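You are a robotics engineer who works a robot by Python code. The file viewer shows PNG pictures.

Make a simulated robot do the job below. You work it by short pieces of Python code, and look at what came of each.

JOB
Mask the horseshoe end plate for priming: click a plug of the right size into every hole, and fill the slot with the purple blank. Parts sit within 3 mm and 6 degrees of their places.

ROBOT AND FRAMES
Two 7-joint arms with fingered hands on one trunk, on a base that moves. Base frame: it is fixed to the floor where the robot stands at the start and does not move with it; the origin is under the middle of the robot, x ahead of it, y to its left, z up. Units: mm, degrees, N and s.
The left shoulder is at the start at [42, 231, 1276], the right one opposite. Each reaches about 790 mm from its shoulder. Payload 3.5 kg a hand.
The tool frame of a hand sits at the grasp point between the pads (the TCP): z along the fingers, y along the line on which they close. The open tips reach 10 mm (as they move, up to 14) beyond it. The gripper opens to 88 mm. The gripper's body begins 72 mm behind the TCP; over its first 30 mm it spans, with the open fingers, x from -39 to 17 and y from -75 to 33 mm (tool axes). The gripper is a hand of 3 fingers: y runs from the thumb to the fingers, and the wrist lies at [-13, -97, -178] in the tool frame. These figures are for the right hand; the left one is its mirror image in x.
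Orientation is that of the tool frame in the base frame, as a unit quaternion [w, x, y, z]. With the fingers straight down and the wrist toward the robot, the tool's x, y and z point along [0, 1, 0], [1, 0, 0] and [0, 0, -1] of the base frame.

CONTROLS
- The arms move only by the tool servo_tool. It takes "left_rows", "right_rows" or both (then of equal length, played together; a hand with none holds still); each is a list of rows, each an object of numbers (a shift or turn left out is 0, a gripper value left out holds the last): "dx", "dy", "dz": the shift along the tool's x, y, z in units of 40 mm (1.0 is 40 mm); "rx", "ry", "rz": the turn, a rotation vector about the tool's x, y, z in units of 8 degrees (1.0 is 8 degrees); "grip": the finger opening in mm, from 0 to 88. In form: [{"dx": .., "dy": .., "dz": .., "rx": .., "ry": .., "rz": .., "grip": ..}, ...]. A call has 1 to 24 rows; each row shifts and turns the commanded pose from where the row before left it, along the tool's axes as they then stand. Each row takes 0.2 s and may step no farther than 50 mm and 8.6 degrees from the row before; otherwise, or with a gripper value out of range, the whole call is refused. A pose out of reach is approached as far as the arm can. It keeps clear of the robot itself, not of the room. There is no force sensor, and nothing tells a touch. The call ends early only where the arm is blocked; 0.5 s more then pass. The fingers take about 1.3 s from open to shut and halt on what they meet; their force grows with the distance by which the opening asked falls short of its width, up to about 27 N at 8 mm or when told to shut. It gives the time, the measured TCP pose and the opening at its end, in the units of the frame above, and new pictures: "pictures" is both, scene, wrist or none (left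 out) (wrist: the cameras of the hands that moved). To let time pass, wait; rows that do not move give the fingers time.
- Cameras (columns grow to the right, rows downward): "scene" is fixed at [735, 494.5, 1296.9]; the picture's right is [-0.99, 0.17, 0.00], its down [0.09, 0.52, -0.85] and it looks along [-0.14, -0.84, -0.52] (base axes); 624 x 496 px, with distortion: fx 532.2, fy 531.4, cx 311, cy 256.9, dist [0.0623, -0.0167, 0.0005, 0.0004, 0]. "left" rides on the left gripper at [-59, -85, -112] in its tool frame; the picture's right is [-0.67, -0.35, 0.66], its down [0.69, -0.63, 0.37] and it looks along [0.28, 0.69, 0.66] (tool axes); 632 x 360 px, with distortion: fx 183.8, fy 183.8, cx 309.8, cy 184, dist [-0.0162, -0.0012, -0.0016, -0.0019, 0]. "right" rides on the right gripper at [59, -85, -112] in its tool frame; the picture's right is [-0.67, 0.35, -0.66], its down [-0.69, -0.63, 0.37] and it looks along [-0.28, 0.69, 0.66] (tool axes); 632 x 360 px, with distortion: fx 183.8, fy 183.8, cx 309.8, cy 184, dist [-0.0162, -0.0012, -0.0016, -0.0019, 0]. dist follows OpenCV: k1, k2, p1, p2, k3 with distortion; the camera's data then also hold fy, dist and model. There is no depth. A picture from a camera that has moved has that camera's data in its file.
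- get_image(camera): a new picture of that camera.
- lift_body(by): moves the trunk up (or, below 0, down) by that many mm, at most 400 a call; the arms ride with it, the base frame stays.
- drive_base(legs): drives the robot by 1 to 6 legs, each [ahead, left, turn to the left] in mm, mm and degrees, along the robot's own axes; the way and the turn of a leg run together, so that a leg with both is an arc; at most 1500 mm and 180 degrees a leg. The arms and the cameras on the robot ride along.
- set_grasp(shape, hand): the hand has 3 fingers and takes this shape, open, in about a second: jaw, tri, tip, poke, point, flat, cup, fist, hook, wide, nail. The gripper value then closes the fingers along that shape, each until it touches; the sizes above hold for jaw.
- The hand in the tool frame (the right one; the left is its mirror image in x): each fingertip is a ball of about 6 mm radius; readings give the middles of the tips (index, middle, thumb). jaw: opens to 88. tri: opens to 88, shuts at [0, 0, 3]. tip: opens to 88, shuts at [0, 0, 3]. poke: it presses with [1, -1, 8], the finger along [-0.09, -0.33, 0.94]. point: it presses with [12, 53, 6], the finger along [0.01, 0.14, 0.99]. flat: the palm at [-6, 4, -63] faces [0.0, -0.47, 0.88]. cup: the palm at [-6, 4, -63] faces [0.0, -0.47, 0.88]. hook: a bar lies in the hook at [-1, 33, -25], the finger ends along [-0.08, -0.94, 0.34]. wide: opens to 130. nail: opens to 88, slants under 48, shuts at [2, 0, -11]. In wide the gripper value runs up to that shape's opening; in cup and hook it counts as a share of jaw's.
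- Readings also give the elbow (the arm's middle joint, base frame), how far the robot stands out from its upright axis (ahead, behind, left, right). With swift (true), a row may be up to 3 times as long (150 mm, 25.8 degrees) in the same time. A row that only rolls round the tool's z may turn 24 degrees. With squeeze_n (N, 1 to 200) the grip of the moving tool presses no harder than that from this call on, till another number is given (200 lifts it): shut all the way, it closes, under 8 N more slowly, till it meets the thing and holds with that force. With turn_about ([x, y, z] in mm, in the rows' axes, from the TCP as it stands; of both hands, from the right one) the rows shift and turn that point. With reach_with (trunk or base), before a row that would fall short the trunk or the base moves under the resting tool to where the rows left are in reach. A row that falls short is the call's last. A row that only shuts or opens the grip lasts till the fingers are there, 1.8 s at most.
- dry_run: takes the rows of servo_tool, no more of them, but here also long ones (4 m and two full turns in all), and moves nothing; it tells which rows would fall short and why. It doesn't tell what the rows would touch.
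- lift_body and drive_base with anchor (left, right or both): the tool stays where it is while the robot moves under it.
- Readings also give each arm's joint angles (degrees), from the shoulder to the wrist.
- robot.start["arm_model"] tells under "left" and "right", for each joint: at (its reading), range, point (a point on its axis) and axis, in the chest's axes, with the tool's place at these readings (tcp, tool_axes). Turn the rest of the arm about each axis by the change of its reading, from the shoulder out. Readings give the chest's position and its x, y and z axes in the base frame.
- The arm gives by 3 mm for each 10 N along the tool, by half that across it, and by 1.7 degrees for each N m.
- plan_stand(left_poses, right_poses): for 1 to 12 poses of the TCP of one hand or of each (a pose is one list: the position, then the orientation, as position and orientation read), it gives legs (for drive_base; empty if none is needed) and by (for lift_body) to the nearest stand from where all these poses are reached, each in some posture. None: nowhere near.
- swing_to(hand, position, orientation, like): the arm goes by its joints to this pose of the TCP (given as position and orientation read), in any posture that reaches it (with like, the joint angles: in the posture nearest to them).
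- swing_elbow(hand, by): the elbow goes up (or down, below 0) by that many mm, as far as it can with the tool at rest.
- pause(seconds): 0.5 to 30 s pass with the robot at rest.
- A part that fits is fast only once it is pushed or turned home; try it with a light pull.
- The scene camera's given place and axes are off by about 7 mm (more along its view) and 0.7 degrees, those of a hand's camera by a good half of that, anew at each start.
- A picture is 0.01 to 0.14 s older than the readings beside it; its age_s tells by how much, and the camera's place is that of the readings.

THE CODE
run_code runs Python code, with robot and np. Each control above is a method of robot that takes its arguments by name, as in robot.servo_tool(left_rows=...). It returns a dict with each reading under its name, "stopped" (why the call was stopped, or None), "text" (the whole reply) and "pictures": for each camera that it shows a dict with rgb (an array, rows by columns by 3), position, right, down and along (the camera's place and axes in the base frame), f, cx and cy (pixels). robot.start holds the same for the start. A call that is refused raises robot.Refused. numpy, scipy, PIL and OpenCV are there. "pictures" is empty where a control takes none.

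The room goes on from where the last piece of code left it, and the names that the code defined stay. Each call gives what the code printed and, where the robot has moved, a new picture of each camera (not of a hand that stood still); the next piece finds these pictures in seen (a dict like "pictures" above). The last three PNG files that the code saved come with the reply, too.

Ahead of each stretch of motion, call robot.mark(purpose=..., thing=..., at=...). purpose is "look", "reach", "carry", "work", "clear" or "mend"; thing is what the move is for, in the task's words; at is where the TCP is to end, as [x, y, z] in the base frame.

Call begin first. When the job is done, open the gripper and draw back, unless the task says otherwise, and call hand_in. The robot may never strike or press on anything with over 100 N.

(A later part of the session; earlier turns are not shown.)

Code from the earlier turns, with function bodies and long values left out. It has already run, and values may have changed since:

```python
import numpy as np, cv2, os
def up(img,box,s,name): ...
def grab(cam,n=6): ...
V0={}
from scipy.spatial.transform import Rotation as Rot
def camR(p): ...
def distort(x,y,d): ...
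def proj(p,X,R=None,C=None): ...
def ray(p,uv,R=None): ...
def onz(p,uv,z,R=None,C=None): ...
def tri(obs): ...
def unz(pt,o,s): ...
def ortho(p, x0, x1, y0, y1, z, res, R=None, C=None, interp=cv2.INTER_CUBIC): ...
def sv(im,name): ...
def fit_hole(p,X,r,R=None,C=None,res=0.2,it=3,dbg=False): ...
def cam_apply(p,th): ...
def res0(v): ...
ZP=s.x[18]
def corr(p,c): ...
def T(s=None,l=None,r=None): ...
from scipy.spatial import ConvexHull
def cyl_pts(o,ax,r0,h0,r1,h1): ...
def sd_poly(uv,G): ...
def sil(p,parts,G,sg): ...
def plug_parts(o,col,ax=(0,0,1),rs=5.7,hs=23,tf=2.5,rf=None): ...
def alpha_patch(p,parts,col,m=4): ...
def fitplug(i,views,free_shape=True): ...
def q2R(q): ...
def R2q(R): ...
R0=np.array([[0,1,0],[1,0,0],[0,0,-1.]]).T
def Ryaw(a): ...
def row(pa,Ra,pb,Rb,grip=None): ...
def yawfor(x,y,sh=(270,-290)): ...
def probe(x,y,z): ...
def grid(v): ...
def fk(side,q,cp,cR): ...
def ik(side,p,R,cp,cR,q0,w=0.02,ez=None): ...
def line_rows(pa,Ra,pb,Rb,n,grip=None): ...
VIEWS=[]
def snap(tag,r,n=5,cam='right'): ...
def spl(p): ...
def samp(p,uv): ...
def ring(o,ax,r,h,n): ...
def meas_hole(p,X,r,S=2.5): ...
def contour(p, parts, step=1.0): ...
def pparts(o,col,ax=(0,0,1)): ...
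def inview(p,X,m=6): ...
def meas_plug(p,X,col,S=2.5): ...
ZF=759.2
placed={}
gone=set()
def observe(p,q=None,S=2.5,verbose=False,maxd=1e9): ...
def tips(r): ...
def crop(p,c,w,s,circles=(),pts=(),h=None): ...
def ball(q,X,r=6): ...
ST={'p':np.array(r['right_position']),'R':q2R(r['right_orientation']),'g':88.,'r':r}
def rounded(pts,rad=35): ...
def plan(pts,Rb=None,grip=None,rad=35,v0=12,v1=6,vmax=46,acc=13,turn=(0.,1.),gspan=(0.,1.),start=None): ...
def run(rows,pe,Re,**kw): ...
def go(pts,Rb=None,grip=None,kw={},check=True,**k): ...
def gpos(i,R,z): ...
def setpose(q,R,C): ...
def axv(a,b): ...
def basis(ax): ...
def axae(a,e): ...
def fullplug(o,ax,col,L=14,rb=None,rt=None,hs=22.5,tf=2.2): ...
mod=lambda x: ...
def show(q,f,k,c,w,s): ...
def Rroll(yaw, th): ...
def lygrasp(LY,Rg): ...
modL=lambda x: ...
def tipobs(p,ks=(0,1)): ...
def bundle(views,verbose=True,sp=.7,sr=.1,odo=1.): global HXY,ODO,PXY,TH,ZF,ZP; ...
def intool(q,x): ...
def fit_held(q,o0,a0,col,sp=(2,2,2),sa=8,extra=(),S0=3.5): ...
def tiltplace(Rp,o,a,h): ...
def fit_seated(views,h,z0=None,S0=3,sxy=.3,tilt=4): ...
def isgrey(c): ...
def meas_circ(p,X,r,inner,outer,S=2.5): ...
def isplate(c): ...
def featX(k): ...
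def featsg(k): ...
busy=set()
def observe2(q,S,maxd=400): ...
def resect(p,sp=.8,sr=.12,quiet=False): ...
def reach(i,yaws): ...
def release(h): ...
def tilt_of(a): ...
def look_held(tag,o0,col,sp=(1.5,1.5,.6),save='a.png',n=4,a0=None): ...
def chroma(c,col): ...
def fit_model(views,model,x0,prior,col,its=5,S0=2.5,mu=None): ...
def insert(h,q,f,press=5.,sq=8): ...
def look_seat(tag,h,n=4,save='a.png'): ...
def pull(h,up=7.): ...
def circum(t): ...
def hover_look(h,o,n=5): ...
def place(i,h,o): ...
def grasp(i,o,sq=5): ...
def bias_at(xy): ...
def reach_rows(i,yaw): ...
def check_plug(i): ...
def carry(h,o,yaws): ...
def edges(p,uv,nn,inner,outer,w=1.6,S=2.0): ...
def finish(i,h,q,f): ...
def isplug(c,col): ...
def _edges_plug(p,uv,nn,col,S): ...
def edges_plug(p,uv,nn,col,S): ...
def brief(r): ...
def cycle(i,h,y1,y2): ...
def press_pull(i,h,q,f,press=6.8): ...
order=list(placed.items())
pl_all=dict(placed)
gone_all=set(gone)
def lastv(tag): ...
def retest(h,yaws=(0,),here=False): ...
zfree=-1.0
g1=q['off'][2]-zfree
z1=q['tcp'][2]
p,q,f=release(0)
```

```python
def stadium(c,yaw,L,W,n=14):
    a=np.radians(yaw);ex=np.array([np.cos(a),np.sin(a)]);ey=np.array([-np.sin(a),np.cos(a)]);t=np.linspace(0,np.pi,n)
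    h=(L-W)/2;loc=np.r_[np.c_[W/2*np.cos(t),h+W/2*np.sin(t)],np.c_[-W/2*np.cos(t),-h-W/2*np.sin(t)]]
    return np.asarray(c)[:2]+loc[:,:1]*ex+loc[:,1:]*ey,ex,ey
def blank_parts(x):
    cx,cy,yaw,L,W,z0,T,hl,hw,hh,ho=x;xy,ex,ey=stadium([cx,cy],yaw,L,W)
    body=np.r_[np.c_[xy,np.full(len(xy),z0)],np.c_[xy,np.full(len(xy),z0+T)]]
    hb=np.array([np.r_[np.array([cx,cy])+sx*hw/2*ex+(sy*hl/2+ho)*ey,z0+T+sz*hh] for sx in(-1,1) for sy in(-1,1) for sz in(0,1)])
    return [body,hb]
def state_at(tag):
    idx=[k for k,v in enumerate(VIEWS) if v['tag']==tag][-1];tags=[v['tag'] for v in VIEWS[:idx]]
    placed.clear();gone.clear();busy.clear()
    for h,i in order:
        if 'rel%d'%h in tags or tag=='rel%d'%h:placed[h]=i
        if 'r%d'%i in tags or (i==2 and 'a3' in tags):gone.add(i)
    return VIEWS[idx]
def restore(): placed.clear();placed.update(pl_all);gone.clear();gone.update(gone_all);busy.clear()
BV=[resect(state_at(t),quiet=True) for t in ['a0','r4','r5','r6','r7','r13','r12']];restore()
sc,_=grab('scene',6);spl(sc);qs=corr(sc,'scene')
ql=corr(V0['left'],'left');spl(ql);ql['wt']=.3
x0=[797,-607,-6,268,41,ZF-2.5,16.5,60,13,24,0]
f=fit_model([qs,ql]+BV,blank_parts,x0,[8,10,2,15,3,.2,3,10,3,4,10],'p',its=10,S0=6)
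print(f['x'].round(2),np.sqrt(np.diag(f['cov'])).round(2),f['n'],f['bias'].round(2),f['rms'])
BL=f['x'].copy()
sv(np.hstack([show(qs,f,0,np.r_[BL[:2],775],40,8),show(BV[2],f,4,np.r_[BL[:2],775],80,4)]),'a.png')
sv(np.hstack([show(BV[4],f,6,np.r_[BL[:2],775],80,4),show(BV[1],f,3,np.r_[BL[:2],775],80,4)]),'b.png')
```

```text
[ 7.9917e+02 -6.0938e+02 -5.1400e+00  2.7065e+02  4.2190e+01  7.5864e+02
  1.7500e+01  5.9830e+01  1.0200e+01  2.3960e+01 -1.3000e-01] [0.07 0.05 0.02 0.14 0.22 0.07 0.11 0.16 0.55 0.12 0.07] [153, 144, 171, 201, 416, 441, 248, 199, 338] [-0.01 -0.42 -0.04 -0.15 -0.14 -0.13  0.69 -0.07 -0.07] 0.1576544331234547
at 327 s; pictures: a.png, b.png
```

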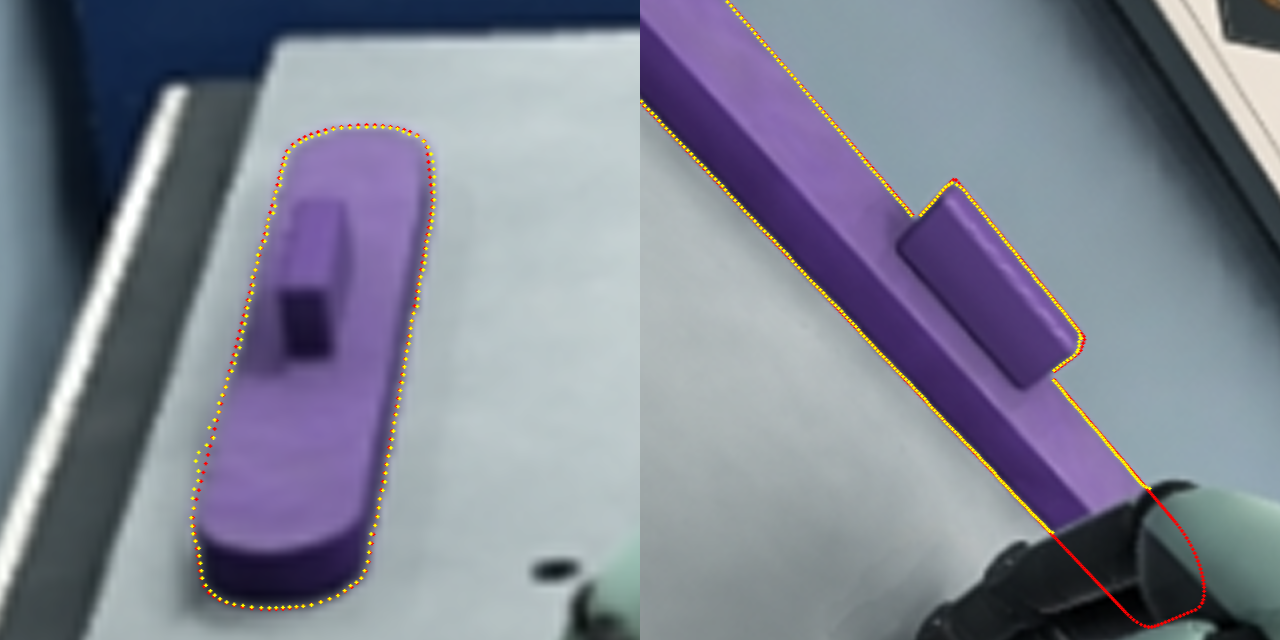

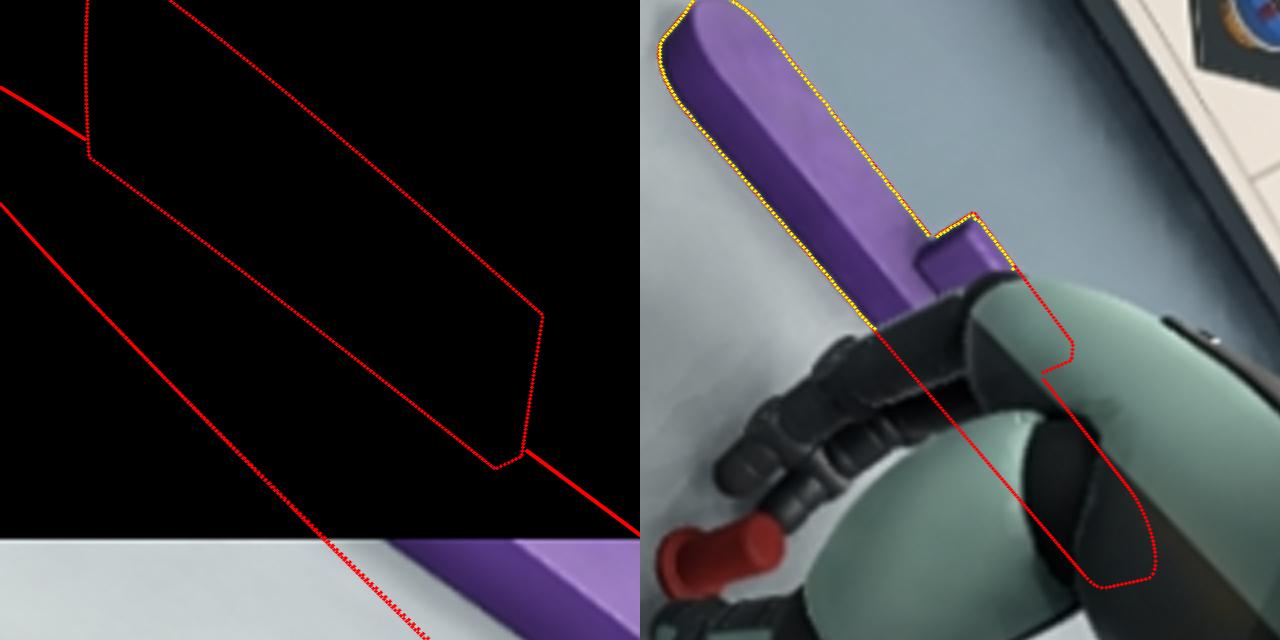

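```python
def slot_pts(x):
    cx,cy,yaw,W=x;a=np.radians(yaw);ex=np.array([np.cos(a),np.sin(a)]);ey=np.array([-np.sin(a),np.cos(a)]);c=np.array([cx,cy])
    s=np.arange(2,243,3.);t=np.radians(np.arange(5,176,5.))
    P_=np.r_[c+W/2*ex+s[:,None]*ey,c-W/2*ex+s[:,None]*ey,c+W/2*(np.cos(t)[:,None]*ex-np.sin(t)[:,None]*ey)]
    Nn=np.r_[np.tile(ex,(len(s),1)),np.tile(-ex,(len(s),1)),np.cos(t)[:,None]*ex-np.sin(t)[:,None]*ey]
    return np.c_[P_,np.full(len(P_),ZP)],np.c_[Nn,np.zeros(len(Nn))]
def slot_edges(q,x,S):
    P3,N3=slot_pts(x);Y=(P3-q['position'])@camR(q);vis=(Y[:,2]>30)&(np.hypot(Y[:,0],Y[:,1])<2*Y[:,2]);P3,N3=P3[vis],N3[vis]
    uv=proj(q,P3);tg=proj(q,P3+np.cross(N3,[0,0,1])*.5)-uv;nn=np.c_[tg[:,1],-tg[:,0]];nn/=np.linalg.norm(nn,axis=1)[:,None];nn*=np.sign(((proj(q,P3+N3*.5)-uv)*nn).sum(1))[:,None]
    off,ok=edges(q,uv,nn,lambda c:(c[...,0]>c[...,2]*1.1)&(c[...,1]<c[...,0]*1.02)&(c[...,1]>c[...,0]*.7)&(c[...,0]>20),isplate,S=S)
    ci,co=samp(q,uv+nn*(off[:,None]-1.6)),samp(q,uv+nn*(off[:,None]+1.6));ok&=co.mean(1)>ci.mean(1)*1.25
    return vis,uv,nn,off,ok
def fit_slot(views,x):
    x=np.array(x,float)
    for it in range(5):
        A=[];y=[]
        for q in views:
            vis,uv,nn,off,ok=slot_edges(q,x,3 if it<2 else 1.3)
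            J=np.stack([((proj(q,slot_pts(x+e*.05)[0][vis])-uv)*nn).sum(1)/.05 for e in np.eye(4)],1);A.append(J[ok]);y.append(off[ok]+.17)
        n=[len(a) for a in y];A=np.concatenate(A);y=np.concatenate(y);wt=np.ones(len(y))
        for k in range(6):
            d=np.linalg.solve((A*wt[:,None]).T@A+np.eye(4)*.01,(A*wt[:,None]).T@y);e=y-A@d;wt=1/(1+(e/.3)**2)
        x+=d
    return x,n,np.sqrt((wt*e*e).sum()/wt.sum())
x0=[718.5,-173,-5.8,43]
SV=[resect(state_at(t),quiet=True) for t in ['c0','b0','rel9','rel11','rel12','rel14','rel8','rel3','rel13','rel17','rel6']];restore()
spl(V0['scene']);qs0=corr(V0['scene'],'scene')
SL,n,rms=fit_slot(SV+[qs0],x0);print(SL.round(2),n,rms)
for v in SV+[qs0]:
    x,n,rms=fit_slot([v],SL);print(v['tag'],x.round(2),n,round(rms,2))
a=np.radians(SL[2]);SEX=np.array([np.cos(a),np.sin(a),0]);SEY=np.array([-np.sin(a),np.cos(a),0])
v=SV[5];P3,_=slot_pts(SL);c0=np.r_[SL[:2],ZP]
def boxline(z,s): return proj(v,np.array([c0+SEY*s+SEX*t+[0,0,z] for t in np.linspace(-21.5,21.5,8)]))
im=crop(v,(130,170),130,5,[(boxline(0,249.5),(255,0,0)),(boxline(-18,249.5),(0,255,0)),(proj(v,np.array([c0+SEY*s+SEX*SL[3]/2+[0,0,-18] for s in np.linspace(60,249,20)])),(0,255,0))],[(proj(v,P3[20:81]),(255,0,0))],h=90);sv(im,'a.png')
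```

```text
[ 718.59 -172.86   -6.09   44.17] [151, 146, 142, 120, 165, 110, 148, 132, 131, 123, 42, 197] 0.1637283643832524
c0 [ 718.94 -172.55   -6.14   44.25] [151] 0.07
b0 [ 718.86 -173.03   -6.11   44.35] [145] 0.09
rel9 [ 718.8  -172.29   -6.1    44.33] [143] 0.09
rel11 [ 718.95 -172.9    -6.05   44.26] [120] 0.08
rel12 [ 718.59 -173.2    -6.04   44.21] [164] 0.07
rel14 [ 718.66 -172.85   -6.08   44.25] [109] 0.08
rel8 [ 718.53 -173.05   -6.05   44.18] [149] 0.07
rel3 [ 718.7  -172.79   -6.06   44.23] [132] 0.06
rel13 [ 718.9  -172.91   -6.07   44.27] [131] 0.09
rel17 [ 718.92 -173.3    -6.07   44.09] [121] 0.1
rel6 [ 718.12 -172.72   -6.06   44.74] [42] 0.11
s_scene [ 718.61 -173.     -6.1    44.01] [197] 0.09
at 327 s; pictures: a.png
```

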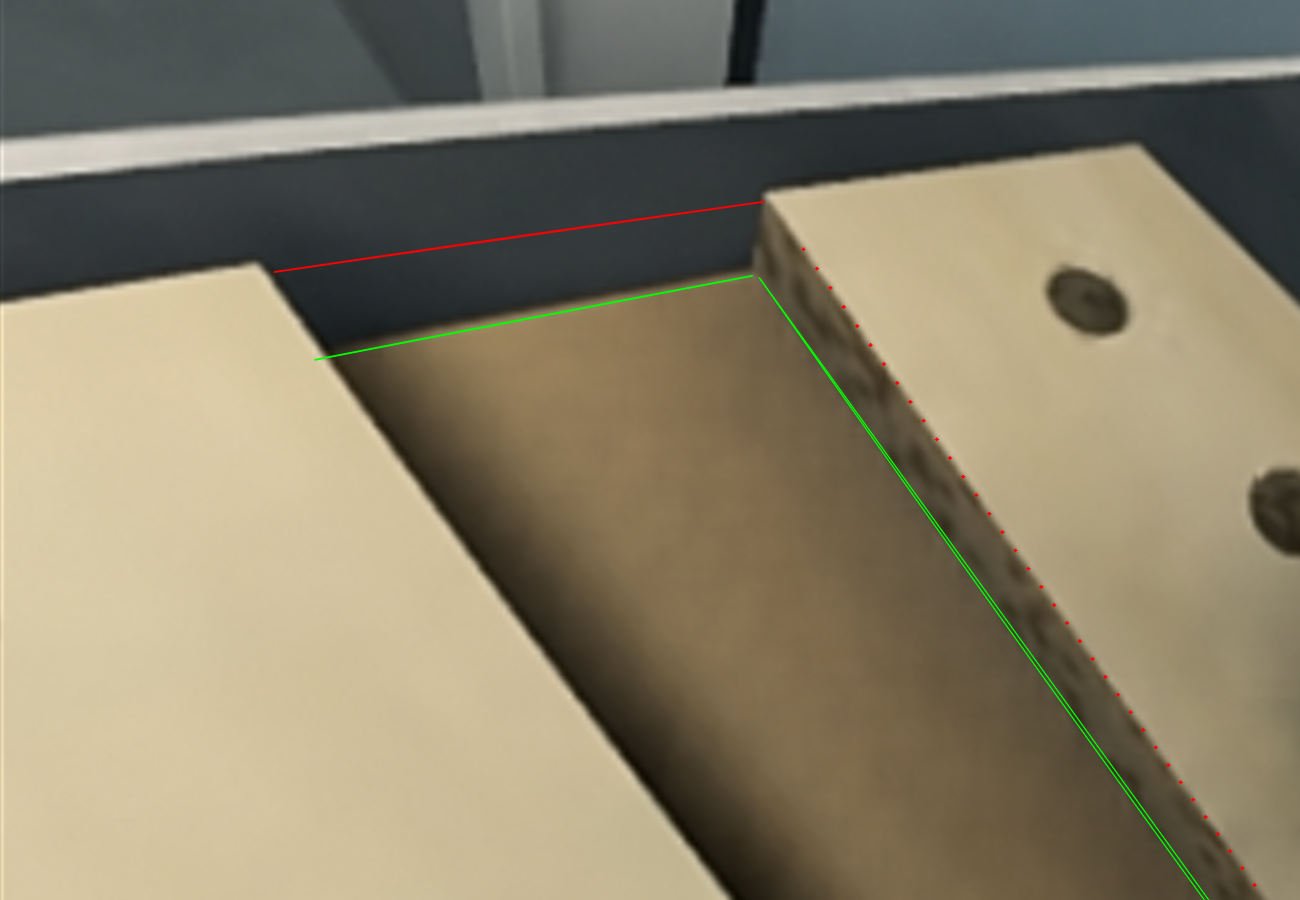

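```python
BL[8]=12.
Rb=Ryaw(BL[2]);ZT=BL[5]+BL[6];GB=np.array([-1.,0,0])
G=np.r_[BL[:2],ZT+12.6]-Rb@GB-np.array([2.3,.3,-1.0]);a=ST['p']
rows,pe,Re=plan([np.r_[a[:2],835],np.r_[G[:2],835],G],Rb,rad=[25,22],v0=12,v1=6,vmax=46)
t=robot.dry_run(right_rows=rows)['text'];print(t)
assert 'every row' in t
robot.mark(purpose='reach',thing='purple blank',at=G.tolist())
r=run(rows,pe,Re)
p=snap('B0',r,5);q=resect(p)
def bmodel(x):  # pose: centre of the underside, yaw, roll about long axis, pitch about short axis
    parts=blank_parts([0,0,0,BL[3],BL[4],0,BL[6],60,11,24,0]);R=Rot.from_euler('ZYX',x[3:6],degrees=True).as_matrix()
    return [P_@R.T+x[:3] for P_ in parts]
def contour(p,parts,step=1.0):
    R=camR(p);out=[];st=np.cumsum([0]+[len(a) for a in parts]);Pa=np.concatenate(parts);Y=(Pa-p['position'])@R;xy=Y[:,:2]/np.maximum(Y[:,2:],5)
    hs=[ConvexHull(xy[st[k]:st[k+1]]) for k in range(len(parts))]
    for k,h in enumerate(hs):
        for (a,b),eq in zip(h.simplices+st[k],h.equations):
            if min(Y[a,2],Y[b,2])<5:continue
            L=min(np.linalg.norm(xy[a]-xy[b])*p['f'],600);n=max(1,int(round(L/step)))
            for s in (np.arange(n)+.5)/n:out.append((k,a,b,s,eq[0],eq[1],min(1,L/n/step)))
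    out=np.array(out);k,a,b=[out[:,i].astype(int) for i in range(3)];s=out[:,3:4]
    P3=Pa[a]*(1-s)+Pa[b]*s;Y3=(P3-p['position'])@R;n3=Y3[:,:2]/Y3[:,2:];uv=proj(p,P3);keep=np.hypot(*n3.T)<2.1
    for m,h in enumerate(hs):
        sd=(n3@h.equations[:,:2].T+h.equations[:,2]).max(-1)*p['f'];keep&=(k==m)|(sd>1.0)
    return a[keep],b[keep],s[keep],out[keep,4:6],out[keep,6],uv[keep]
def fit_blank(q,x0,prior,S0=4,scene=True):
    vs=[q]
    if scene:
        sc,_=grab('scene',4);spl(sc);qs=corr(sc,'scene');vs.append(qs)
    f=fit_model(vs,bmodel,x0,prior,'p',its=8,S0=S0);f['vs']=vs
    print('   blank',f['x'].round(2),'+-',np.sqrt(np.diag(f['cov'])).round(2),f['n'],round(f['rms'],2))
    return f
f=fit_blank(q,np.r_[BL[:2],BL[5],BL[2],0,0],[2,2,.5,1,.3,.2])
ob=q['Rt'].T@(f['x'][:3]+[0,0,BL[6]]-q['tcp']);print('top centre in tool',ob.round(1),r['right_fingertips'])
sv(show(q,f,0,q['tcp'],150,3),'a.png')
```

```text
every row is in reach
right fingertips at the last pose, as now bent (base frame): [[818.0, -605.0, 786.0], [817.0, -619.0, 786.0], [780.0, -606.0, 787.0]]
 t 330.5 pos [796.3, -609.5, 787.9] err [-0.7 -0.8 -1.8] q [52, 62, -14, 52, 84, -68, 10] elb [421, -528, 964] 
   resect n 0 true-cmd [ 0.1 -0.8 -1. ] rms None
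Traceback (most recent call last):
  File "code72", line 34, in <module>
    f=fit_blank(q,np.r_[BL[:2],BL[5],BL[2],0,0],[2,2,.5,1,.3,.2])
  File "code72", line 31, in fit_blank
    f=fit_model(vs,bmodel,x0,prior,'p',its=8,S0=S0);f['vs']=vs
                                                    ~^^^^^^
TypeError: 'NoneType' object does not support item assignment
at 331 s; pictures: scene, right
```

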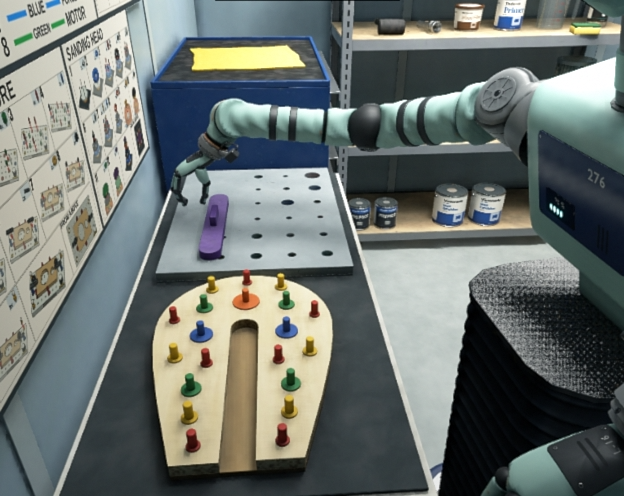

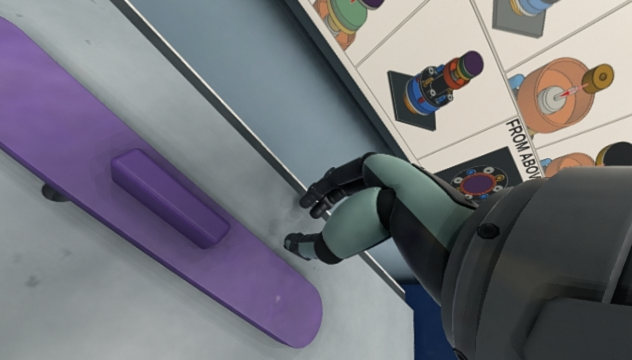

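```python
print(r['text'][-900:])
c1=onz(q,np.array([131.,152.]),ZT+24);c2=onz(q,np.array([226.,228.]),ZT+24);print(c1,c2)
cc=(c1+c2)/2;yw=np.degrees(np.arctan2(-(c1-c2)[0],(c1-c2)[1]));print(cc,yw)
f=fit_blank(q,np.r_[cc[:2],BL[5],yw,0,0],[8,8,.5,4,.3,.2],S0=8)
q=resect(p)
f=fit_blank(q,f['x'],[3,3,.5,2,.3,.2],S0=3)
sv(show(q,f,0,f['x'][:3],160,3),'a.png');sv(show(f['vs'][1],f,1,f['x'][:3],45,9),'b.png')
```

```text
548.9, 313.8, 930.9]
left_orientation: [-0.001, 0.706, 0.708, -0.002]
left_opening: 87.7
left_shape: jaw
left_fingertips: [[-5.0, 49.6, 1.6], [8.7, 50.8, 2.4], [0.5, -50.2, 1.1]]
left_joint angles: [64.1, 132.7, -57.3, 141.5, -108.3, 42.1, -142.6]
left_elbow: [202.8, 432.3, 1214.4]
right_position: [796.3, -609.5, 787.9]
right_orientation: [0.001, 0.738, 0.675, 0.0]
right_opening: 25.6
right_shape: jaw
right_fingertips: [[4.4, 19.2, 2.5], [-8.6, 19.4, 3.0], [0.0, -19.7, 1.2]]
right_joint angles: [51.5, 62.3, -14.0, 52.2, 83.8, -67.8, 10.0]
right_elbow: [421.4, -528.5, 963.7]
right joints allow a turn about the tool's z of: [90.0, -20.0]
trunk travel left (down, up): [-143.0, 311.0]
robot x, y, heading: [150.8, -54.0, 0.2]
stands out: [696.0, 264.0, 565.0, 606.0]
chest position: [199.5, -55.3, 1059.6]
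chest axes: [[0.9668, 0.0017, -0.2555], [-0.0017, 1.0, 0.0003], [0.2555, 0.0001, 0.9668]]
[ 758.607291   -503.79232044  800.14176962] [ 753.53297489 -559.04797505  800.14176962]
[ 756.07013295 -531.42014774  800.14176962] -5.24695095777507
   blank [ 7.5365e+02 -5.3158e+02  7.5833e+02 -6.3600e+00 -4.8000e-01  1.6000e-01] +- [0.04 0.14 0.12 0.01 0.21 0.04] [943, 160] 0.19
   resect n 0 true-cmd [ 0.1 -0.8 -1. ] rms None
   blank [ 7.5369e+02 -5.3168e+02  7.5822e+02 -6.3500e+00 -8.3000e-01  1.9000e-01] +- [0.03 0.14 0.12 0.01 0.2  0.04] [943, 160] 0.19
at 331 s; pictures: a.png, b.png
```

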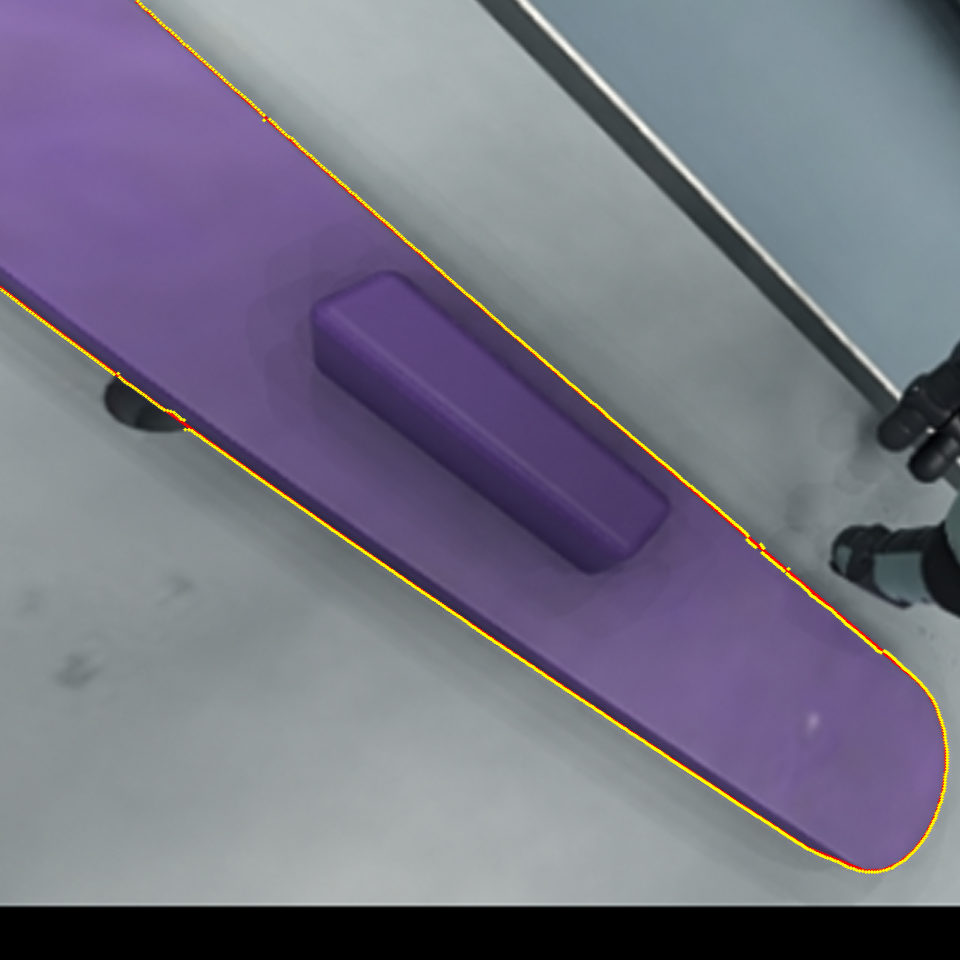

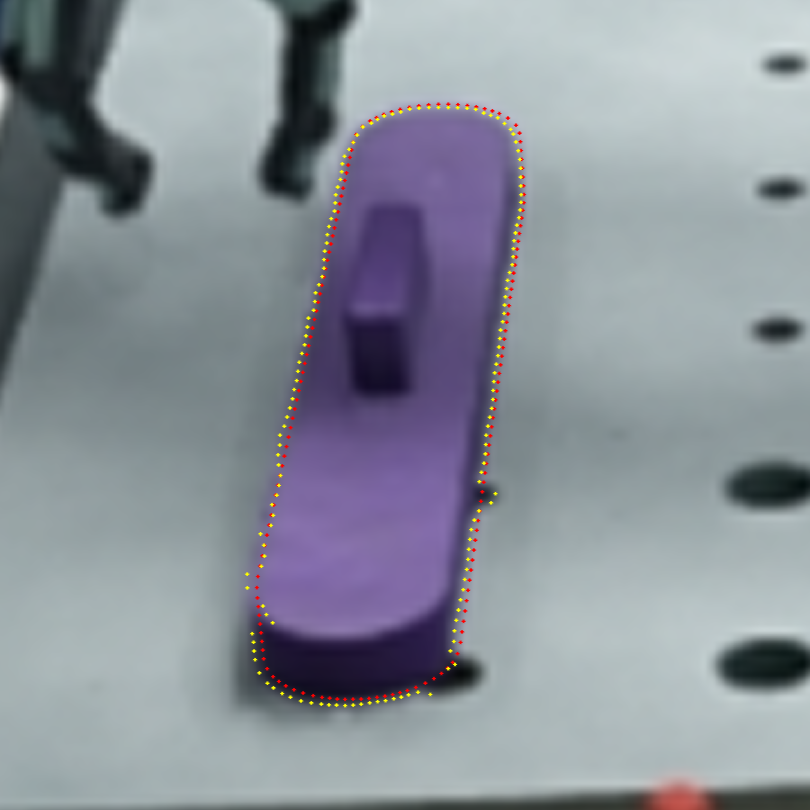

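```python
BP=f['x'].copy();BP[0]+=.6
Rb=Ryaw(BP[3]);G=np.r_[BP[:2],ZT+12.6]-Rb@GB-np.array([1.2,-.3,-1.0]);a=ST['p']
rows,pe,Re=plan([np.r_[a[:2],824],np.r_[G[:2],824],G],Rb,rad=[13,12],v0=12,v1=6,vmax=30)
t=robot.dry_run(right_rows=rows)['text'];assert 'every row' in t,t
robot.mark(purpose='reach',thing='purple blank',at=G.tolist())
r=run(rows,pe,Re)
p=snap('B1',r,5);q=resect(p)
f=fit_blank(q,np.r_[BP[:4],0,0],[2,2,.5,1,.3,.2])
ob=q['Rt'].T@(f['x'][:3]+[0,0,BL[6]]-q['tcp']);print('top centre in tool',ob.round(1),r['right_fingertips'])
sv(show(q,f,0,q['tcp'],150,3),'a.png')
```

```text
t 332.4 pos [755.4, -529.5, 789.3] err [ 2.2  0.9 -0.4] q [37, 68, -14, 83, 78, -70, 38] elb [371, -554, 954] 
   resect n 1 true-cmd [ 2.3  0.6 -1. ] rms 0.3
   blank [ 7.5527e+02 -5.2943e+02  7.5891e+02 -6.4100e+00  2.0000e-02 -1.0000e-02] +- [0.05 0.06 0.07 0.02 0.1  0.04] [614, 121] 0.15
top centre in tool [ 0.3 -0.2 12.3] [[4.4, 19.2, 2.5], [-8.6, 19.4, 3.0], [0.0, -19.7, 1.2]]
at 332 s; pictures: scene, right, a.png
```

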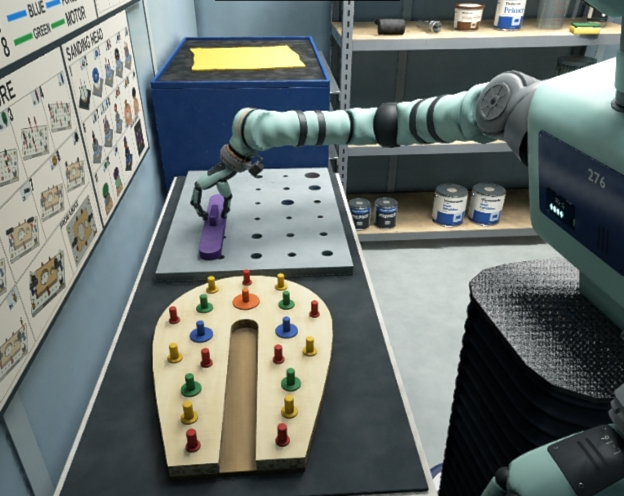

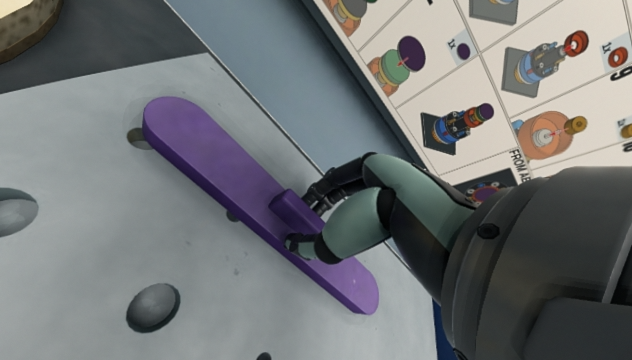

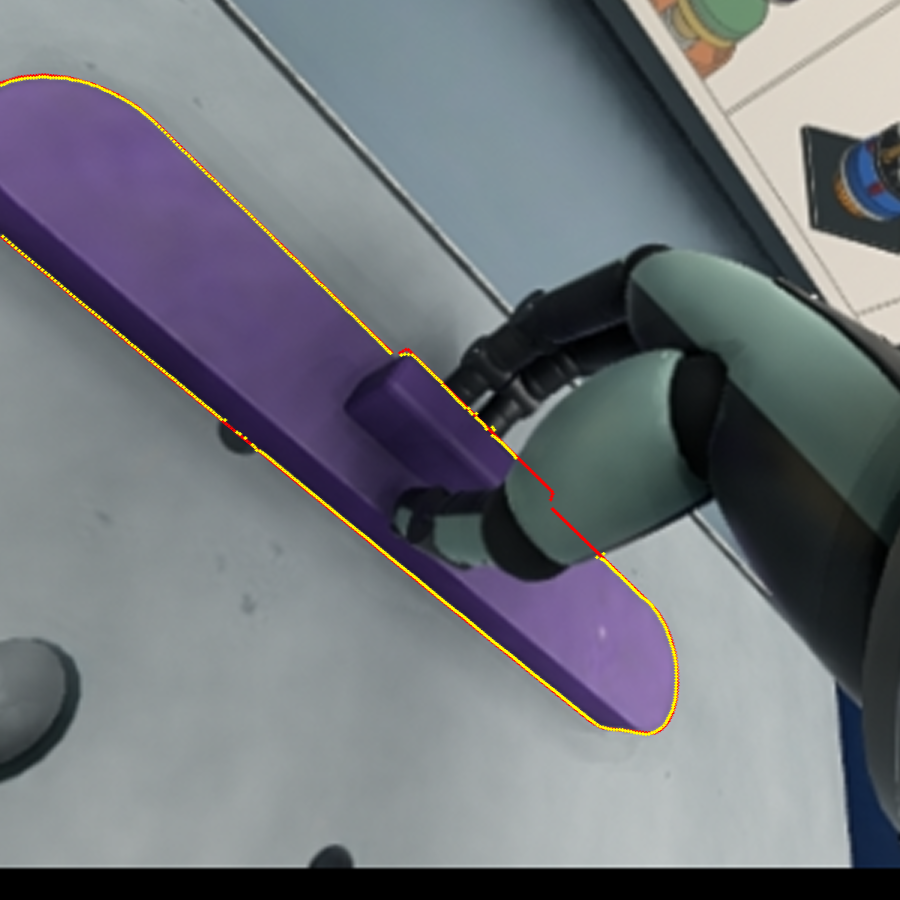

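```python
def b_in_tool(q,x): return q['Rt'].T@(x[:3]-q['tcp']),q['Rt'].T@Rot.from_euler('ZYX',x[3:6],degrees=True).as_matrix()
def b_pred(q,ob,Rbt): return np.r_[q['tcp']+q['Rt']@ob,Rot.from_matrix(q['Rt']@Rbt).as_euler('ZYX',degrees=True)]
OBt,RBt=b_in_tool(q,f['x'])
r=run([dict(grip=0.)],ST['p'],ST['R'],squeeze_n=10);print(r['right_fingertips'],r['right_opening'])
robot.mark(purpose='carry',thing='purple blank',at=(np.r_[SL[:2],ZP+12.5]+SEY*114.9).tolist())
r=go([ST['p']+[0,0,12]],v0=5,v1=7,vmax=8);print(r['right_fingertips'],r['right_opening'])
p=snap('B2',r,5);q=resect(p)
f=fit_blank(q,b_pred(q,OBt,RBt),[3,3,3,4,4,4],S0=7)
f=fit_blank(q,f['x'],[3,3,3,4,4,4],S0=3)
OBt,RBt=b_in_tool(q,f['x']);print(OBt.round(1))
sv(show(q,f,0,q['tcp'],150,3),'a.png')
```

```text
t 333.7 pos [755.5, -529.3, 789.4] err [ 2.3  1.1 -0.3] q [37, 68, -14, 83, 78, -70, 38] elb [371, -554, 954] 
[[4.5, 11.2, 3.0], [-9.6, 10.6, 3.9], [0.3, -11.9, 2.0]] 9.8
 t 334.6 pos [754.4, -529.2, 800.5] err [ 1.2  1.2 -1.2] q [38, 69, -14, 84, 79, -72, 39] elb [371, -557, 962] 
[[4.5, 11.2, 3.0], [-9.0, 10.1, 4.5], [0.3, -11.4, 2.7]] 8.9
   resect n 2 true-cmd [ 2.5  0.5 -1.4] rms 0.7
   blank [ 754.54 -528.51  770.11   -8.28    0.95    0.96] +- [0.05 0.06 0.07 0.03 0.1  0.04] [634, 143] 0.15
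   blank [ 754.54 -528.52  770.12   -8.28    0.95    0.96] +- [0.05 0.06 0.07 0.03 0.1  0.04] [634, 143] 0.15
[ 1.2 -1.2 30.3]
at 335 s; pictures: scene, right, a.png
```

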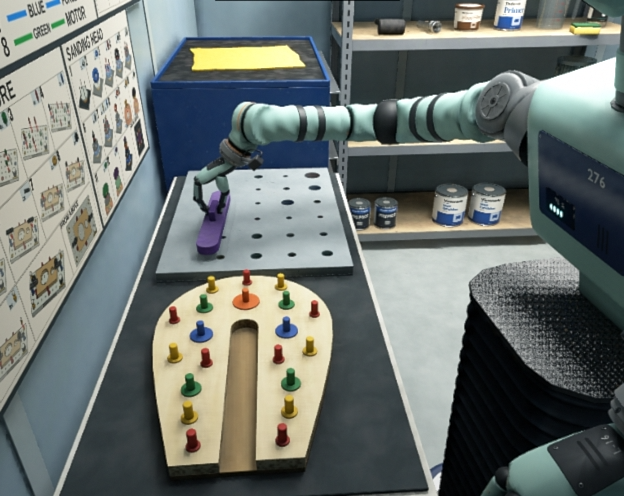

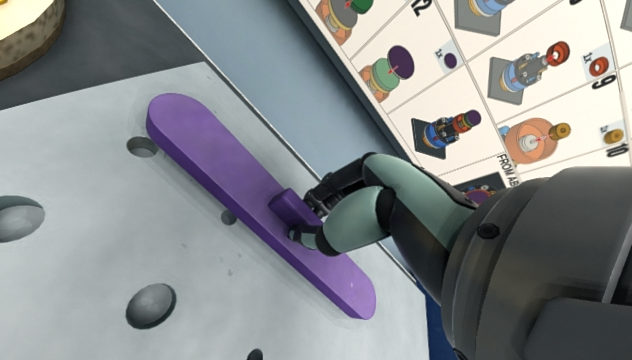

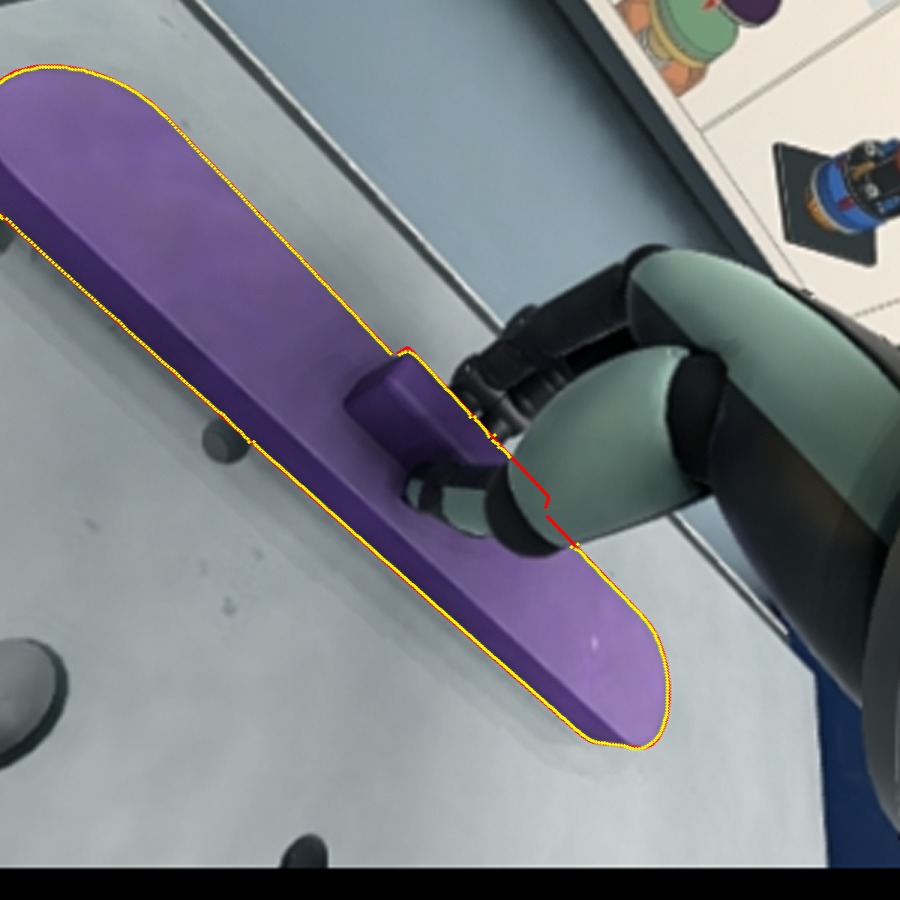

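```python
SC=np.r_[SL[:2],ZP]+SEY*114.9;RS_=Rot.from_euler('z',SL[2],degrees=True).as_matrix()
dRt=q['Rt']@ST['R'].T
Rb=dRt.T@RS_@RBt.T;hv=SC+[0,0,12]-(RS_@RBt.T)@OBt-np.array([1.,1.,-.5]);a=ST['p']
print(hv,Rot.from_matrix(Rb@R0.T).as_euler('ZYX',degrees=True))
rows,pe,Re=plan([np.r_[a[:2],848],np.r_[hv[:2],848],hv],Rb,rad=[24,16],v0=9,v1=5,acc=8,vmax=38,turn=(.1,.9))
t=robot.dry_run(right_rows=rows)['text'];print(len(rows));assert 'every row' in t,t
r=run(rows,pe,Re);print(r['right_fingertips'],r['right_opening'])
def blank_look(tag,S0=7):
    global OBt,RBt
    p=snap(tag,ST['r'],5);q=resect(p)
    f=fit_blank(q,b_pred(q,OBt,RBt),[3,3,3,4,4,4],S0=S0);f=fit_blank(q,f['x'],[3,3,3,4,4,4],S0=3)
    OBt,RBt=b_in_tool(q,f['x']);x=f['x'];Rw=Rot.from_euler('ZYX',x[3:6],degrees=True).as_matrix()
    for nm,s in [('round end',-114.2),('middle',0),('open end',114.2)]:
        d=x[:3]+Rw@[0,s,0]-(SC+SEY*s);print('   ',nm,'across',round(d@SEX,2),'along',round(d@SEY,2),'underside over plate top',round(d[2],2))
    sv(show(q,f,0,q['tcp'],150,3),'a.png');sv(show(f['vs'][1],f,1,x[:3],95,5),'b.png')
    return p,q,f
p,q,f=blank_look('B3')
```

```text
[730.51492974 -60.37884207 805.68255778] [-4.14769859 -0.9012094  -1.0028739 ]
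19
 t 339.4 pos [731.1, -57.6, 805.6] err [ 0.6  2.8 -0.1] q [74, 24, -52, 94, 64, -117, 110] elb [525, -325, 927] 
[[5.2, 9.6, 3.4], [-8.5, 11.1, 3.6], [-0.7, -10.8, 1.9]] 9.6
   resect n 11 true-cmd [-0.1  1.7 -0.6] rms 0.53
   blank [ 7.2904e+02 -5.8520e+01  7.7427e+02 -3.8500e+00  1.9100e+00  4.0000e-02] +- [0.04 0.05 0.05 0.02 0.1  0.03] [597, 205] 0.2
   blank [ 7.2905e+02 -5.8530e+01  7.7426e+02 -3.8500e+00  1.9100e+00  4.0000e-02] +- [0.04 0.05 0.05 0.02 0.1  0.03] [597, 205] 0.2
    round end across 2.73 along -0.01 underside over plate top 11.3
    middle across -1.73 along -0.1 underside over plate top 11.38
    open end across -6.19 along -0.19 underside over plate top 11.46
at 339 s; pictures: scene, right, a.png, b.png
```

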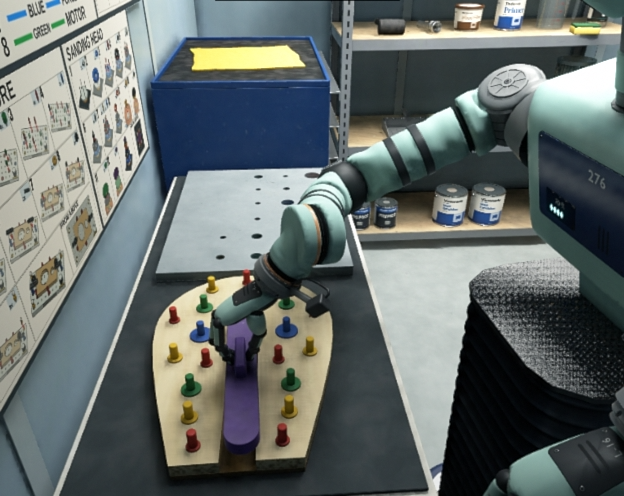

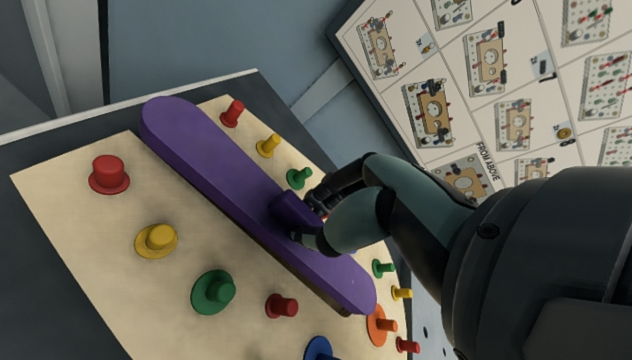

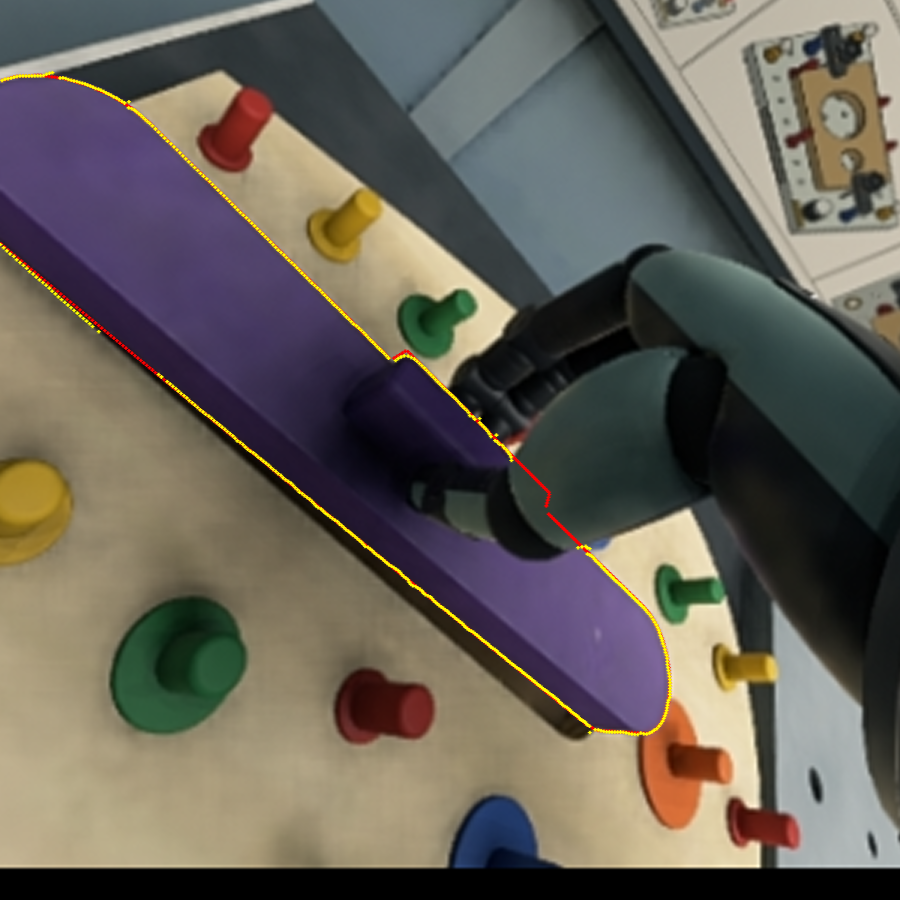

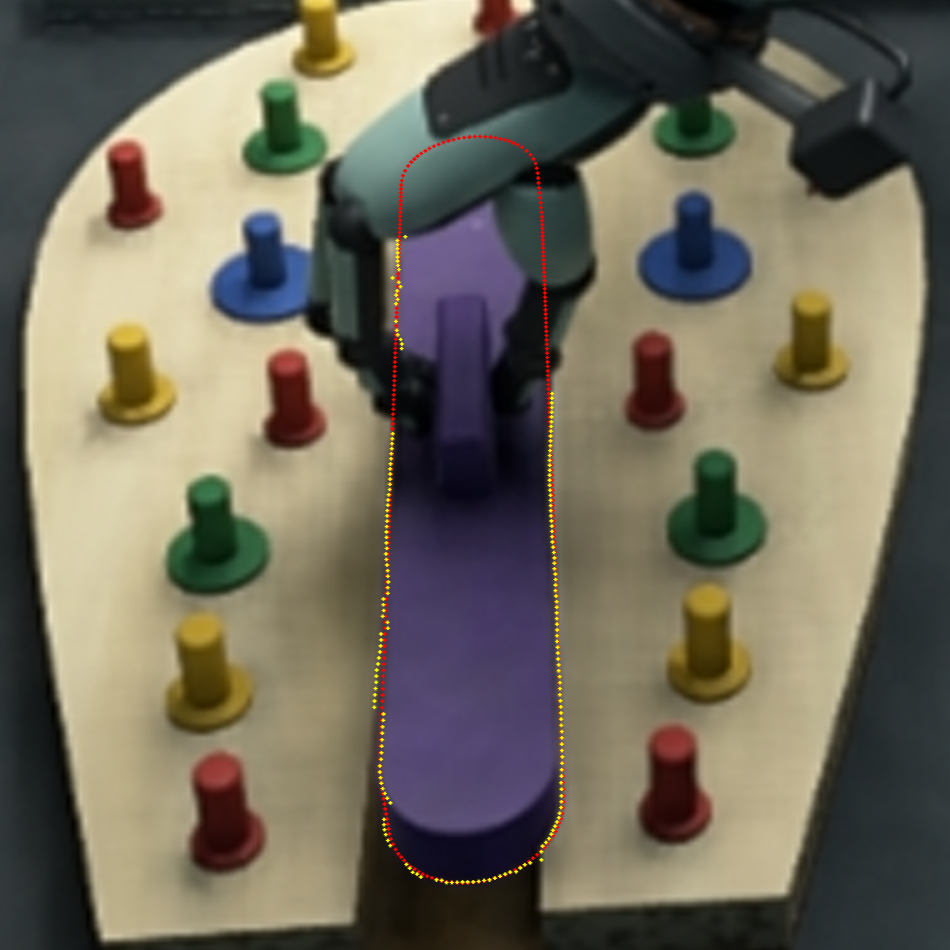

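```python
def blank_to(q,f,zu,along=0.,n=3,rot=1.):
    x=f['x'];Rw=Rot.from_euler('ZYX',x[3:6],degrees=True).as_matrix();dR=Rot.from_rotvec(rot*Rot.from_matrix(RS_@Rw.T).as_rotvec()).as_matrix()
    tgt=SC+SEY*along+[0,0,zu];tcp_new=tgt-dR@(x[:3]-q['tcp']);pe=ST['p']+tcp_new-q['tcp'];Re=dR@ST['R']
    return pe,Re
pe,Re=blank_to(q,f,2.5)
r=run(line_rows(ST['p'],ST['R'],pe,Re,3),pe,Re)
p,q,f=blank_look('B4',S0=4)
```

```text
t 340.5 pos [732.0, -59.5, 795.5] err [ 0.8  0.9 -1.3] q [73, 23, -54, 94, 61, -117, 113] elb [524, -324, 918] 
   resect n 11 true-cmd [ 0.2  0.9 -0.9] rms 0.52
   blank [ 7.3047e+02 -5.9750e+01  7.6494e+02 -6.9400e+00 -1.5000e-01 -3.2000e-01] +- [0.05 0.05 0.07 0.03 0.11 0.03] [569, 191] 0.31
   blank [ 7.3044e+02 -5.9780e+01  7.6497e+02 -6.9300e+00 -1.4000e-01 -3.0000e-01] +- [0.05 0.05 0.07 0.03 0.11 0.03] [561, 192] 0.31
    round end across -1.9 along -1.18 underside over plate top 2.69
    middle across -0.21 along -1.2 underside over plate top 2.09
    open end across 1.47 along -1.21 underside over plate top 1.49
at 340 s; pictures: scene, right, a.png, b.png
```

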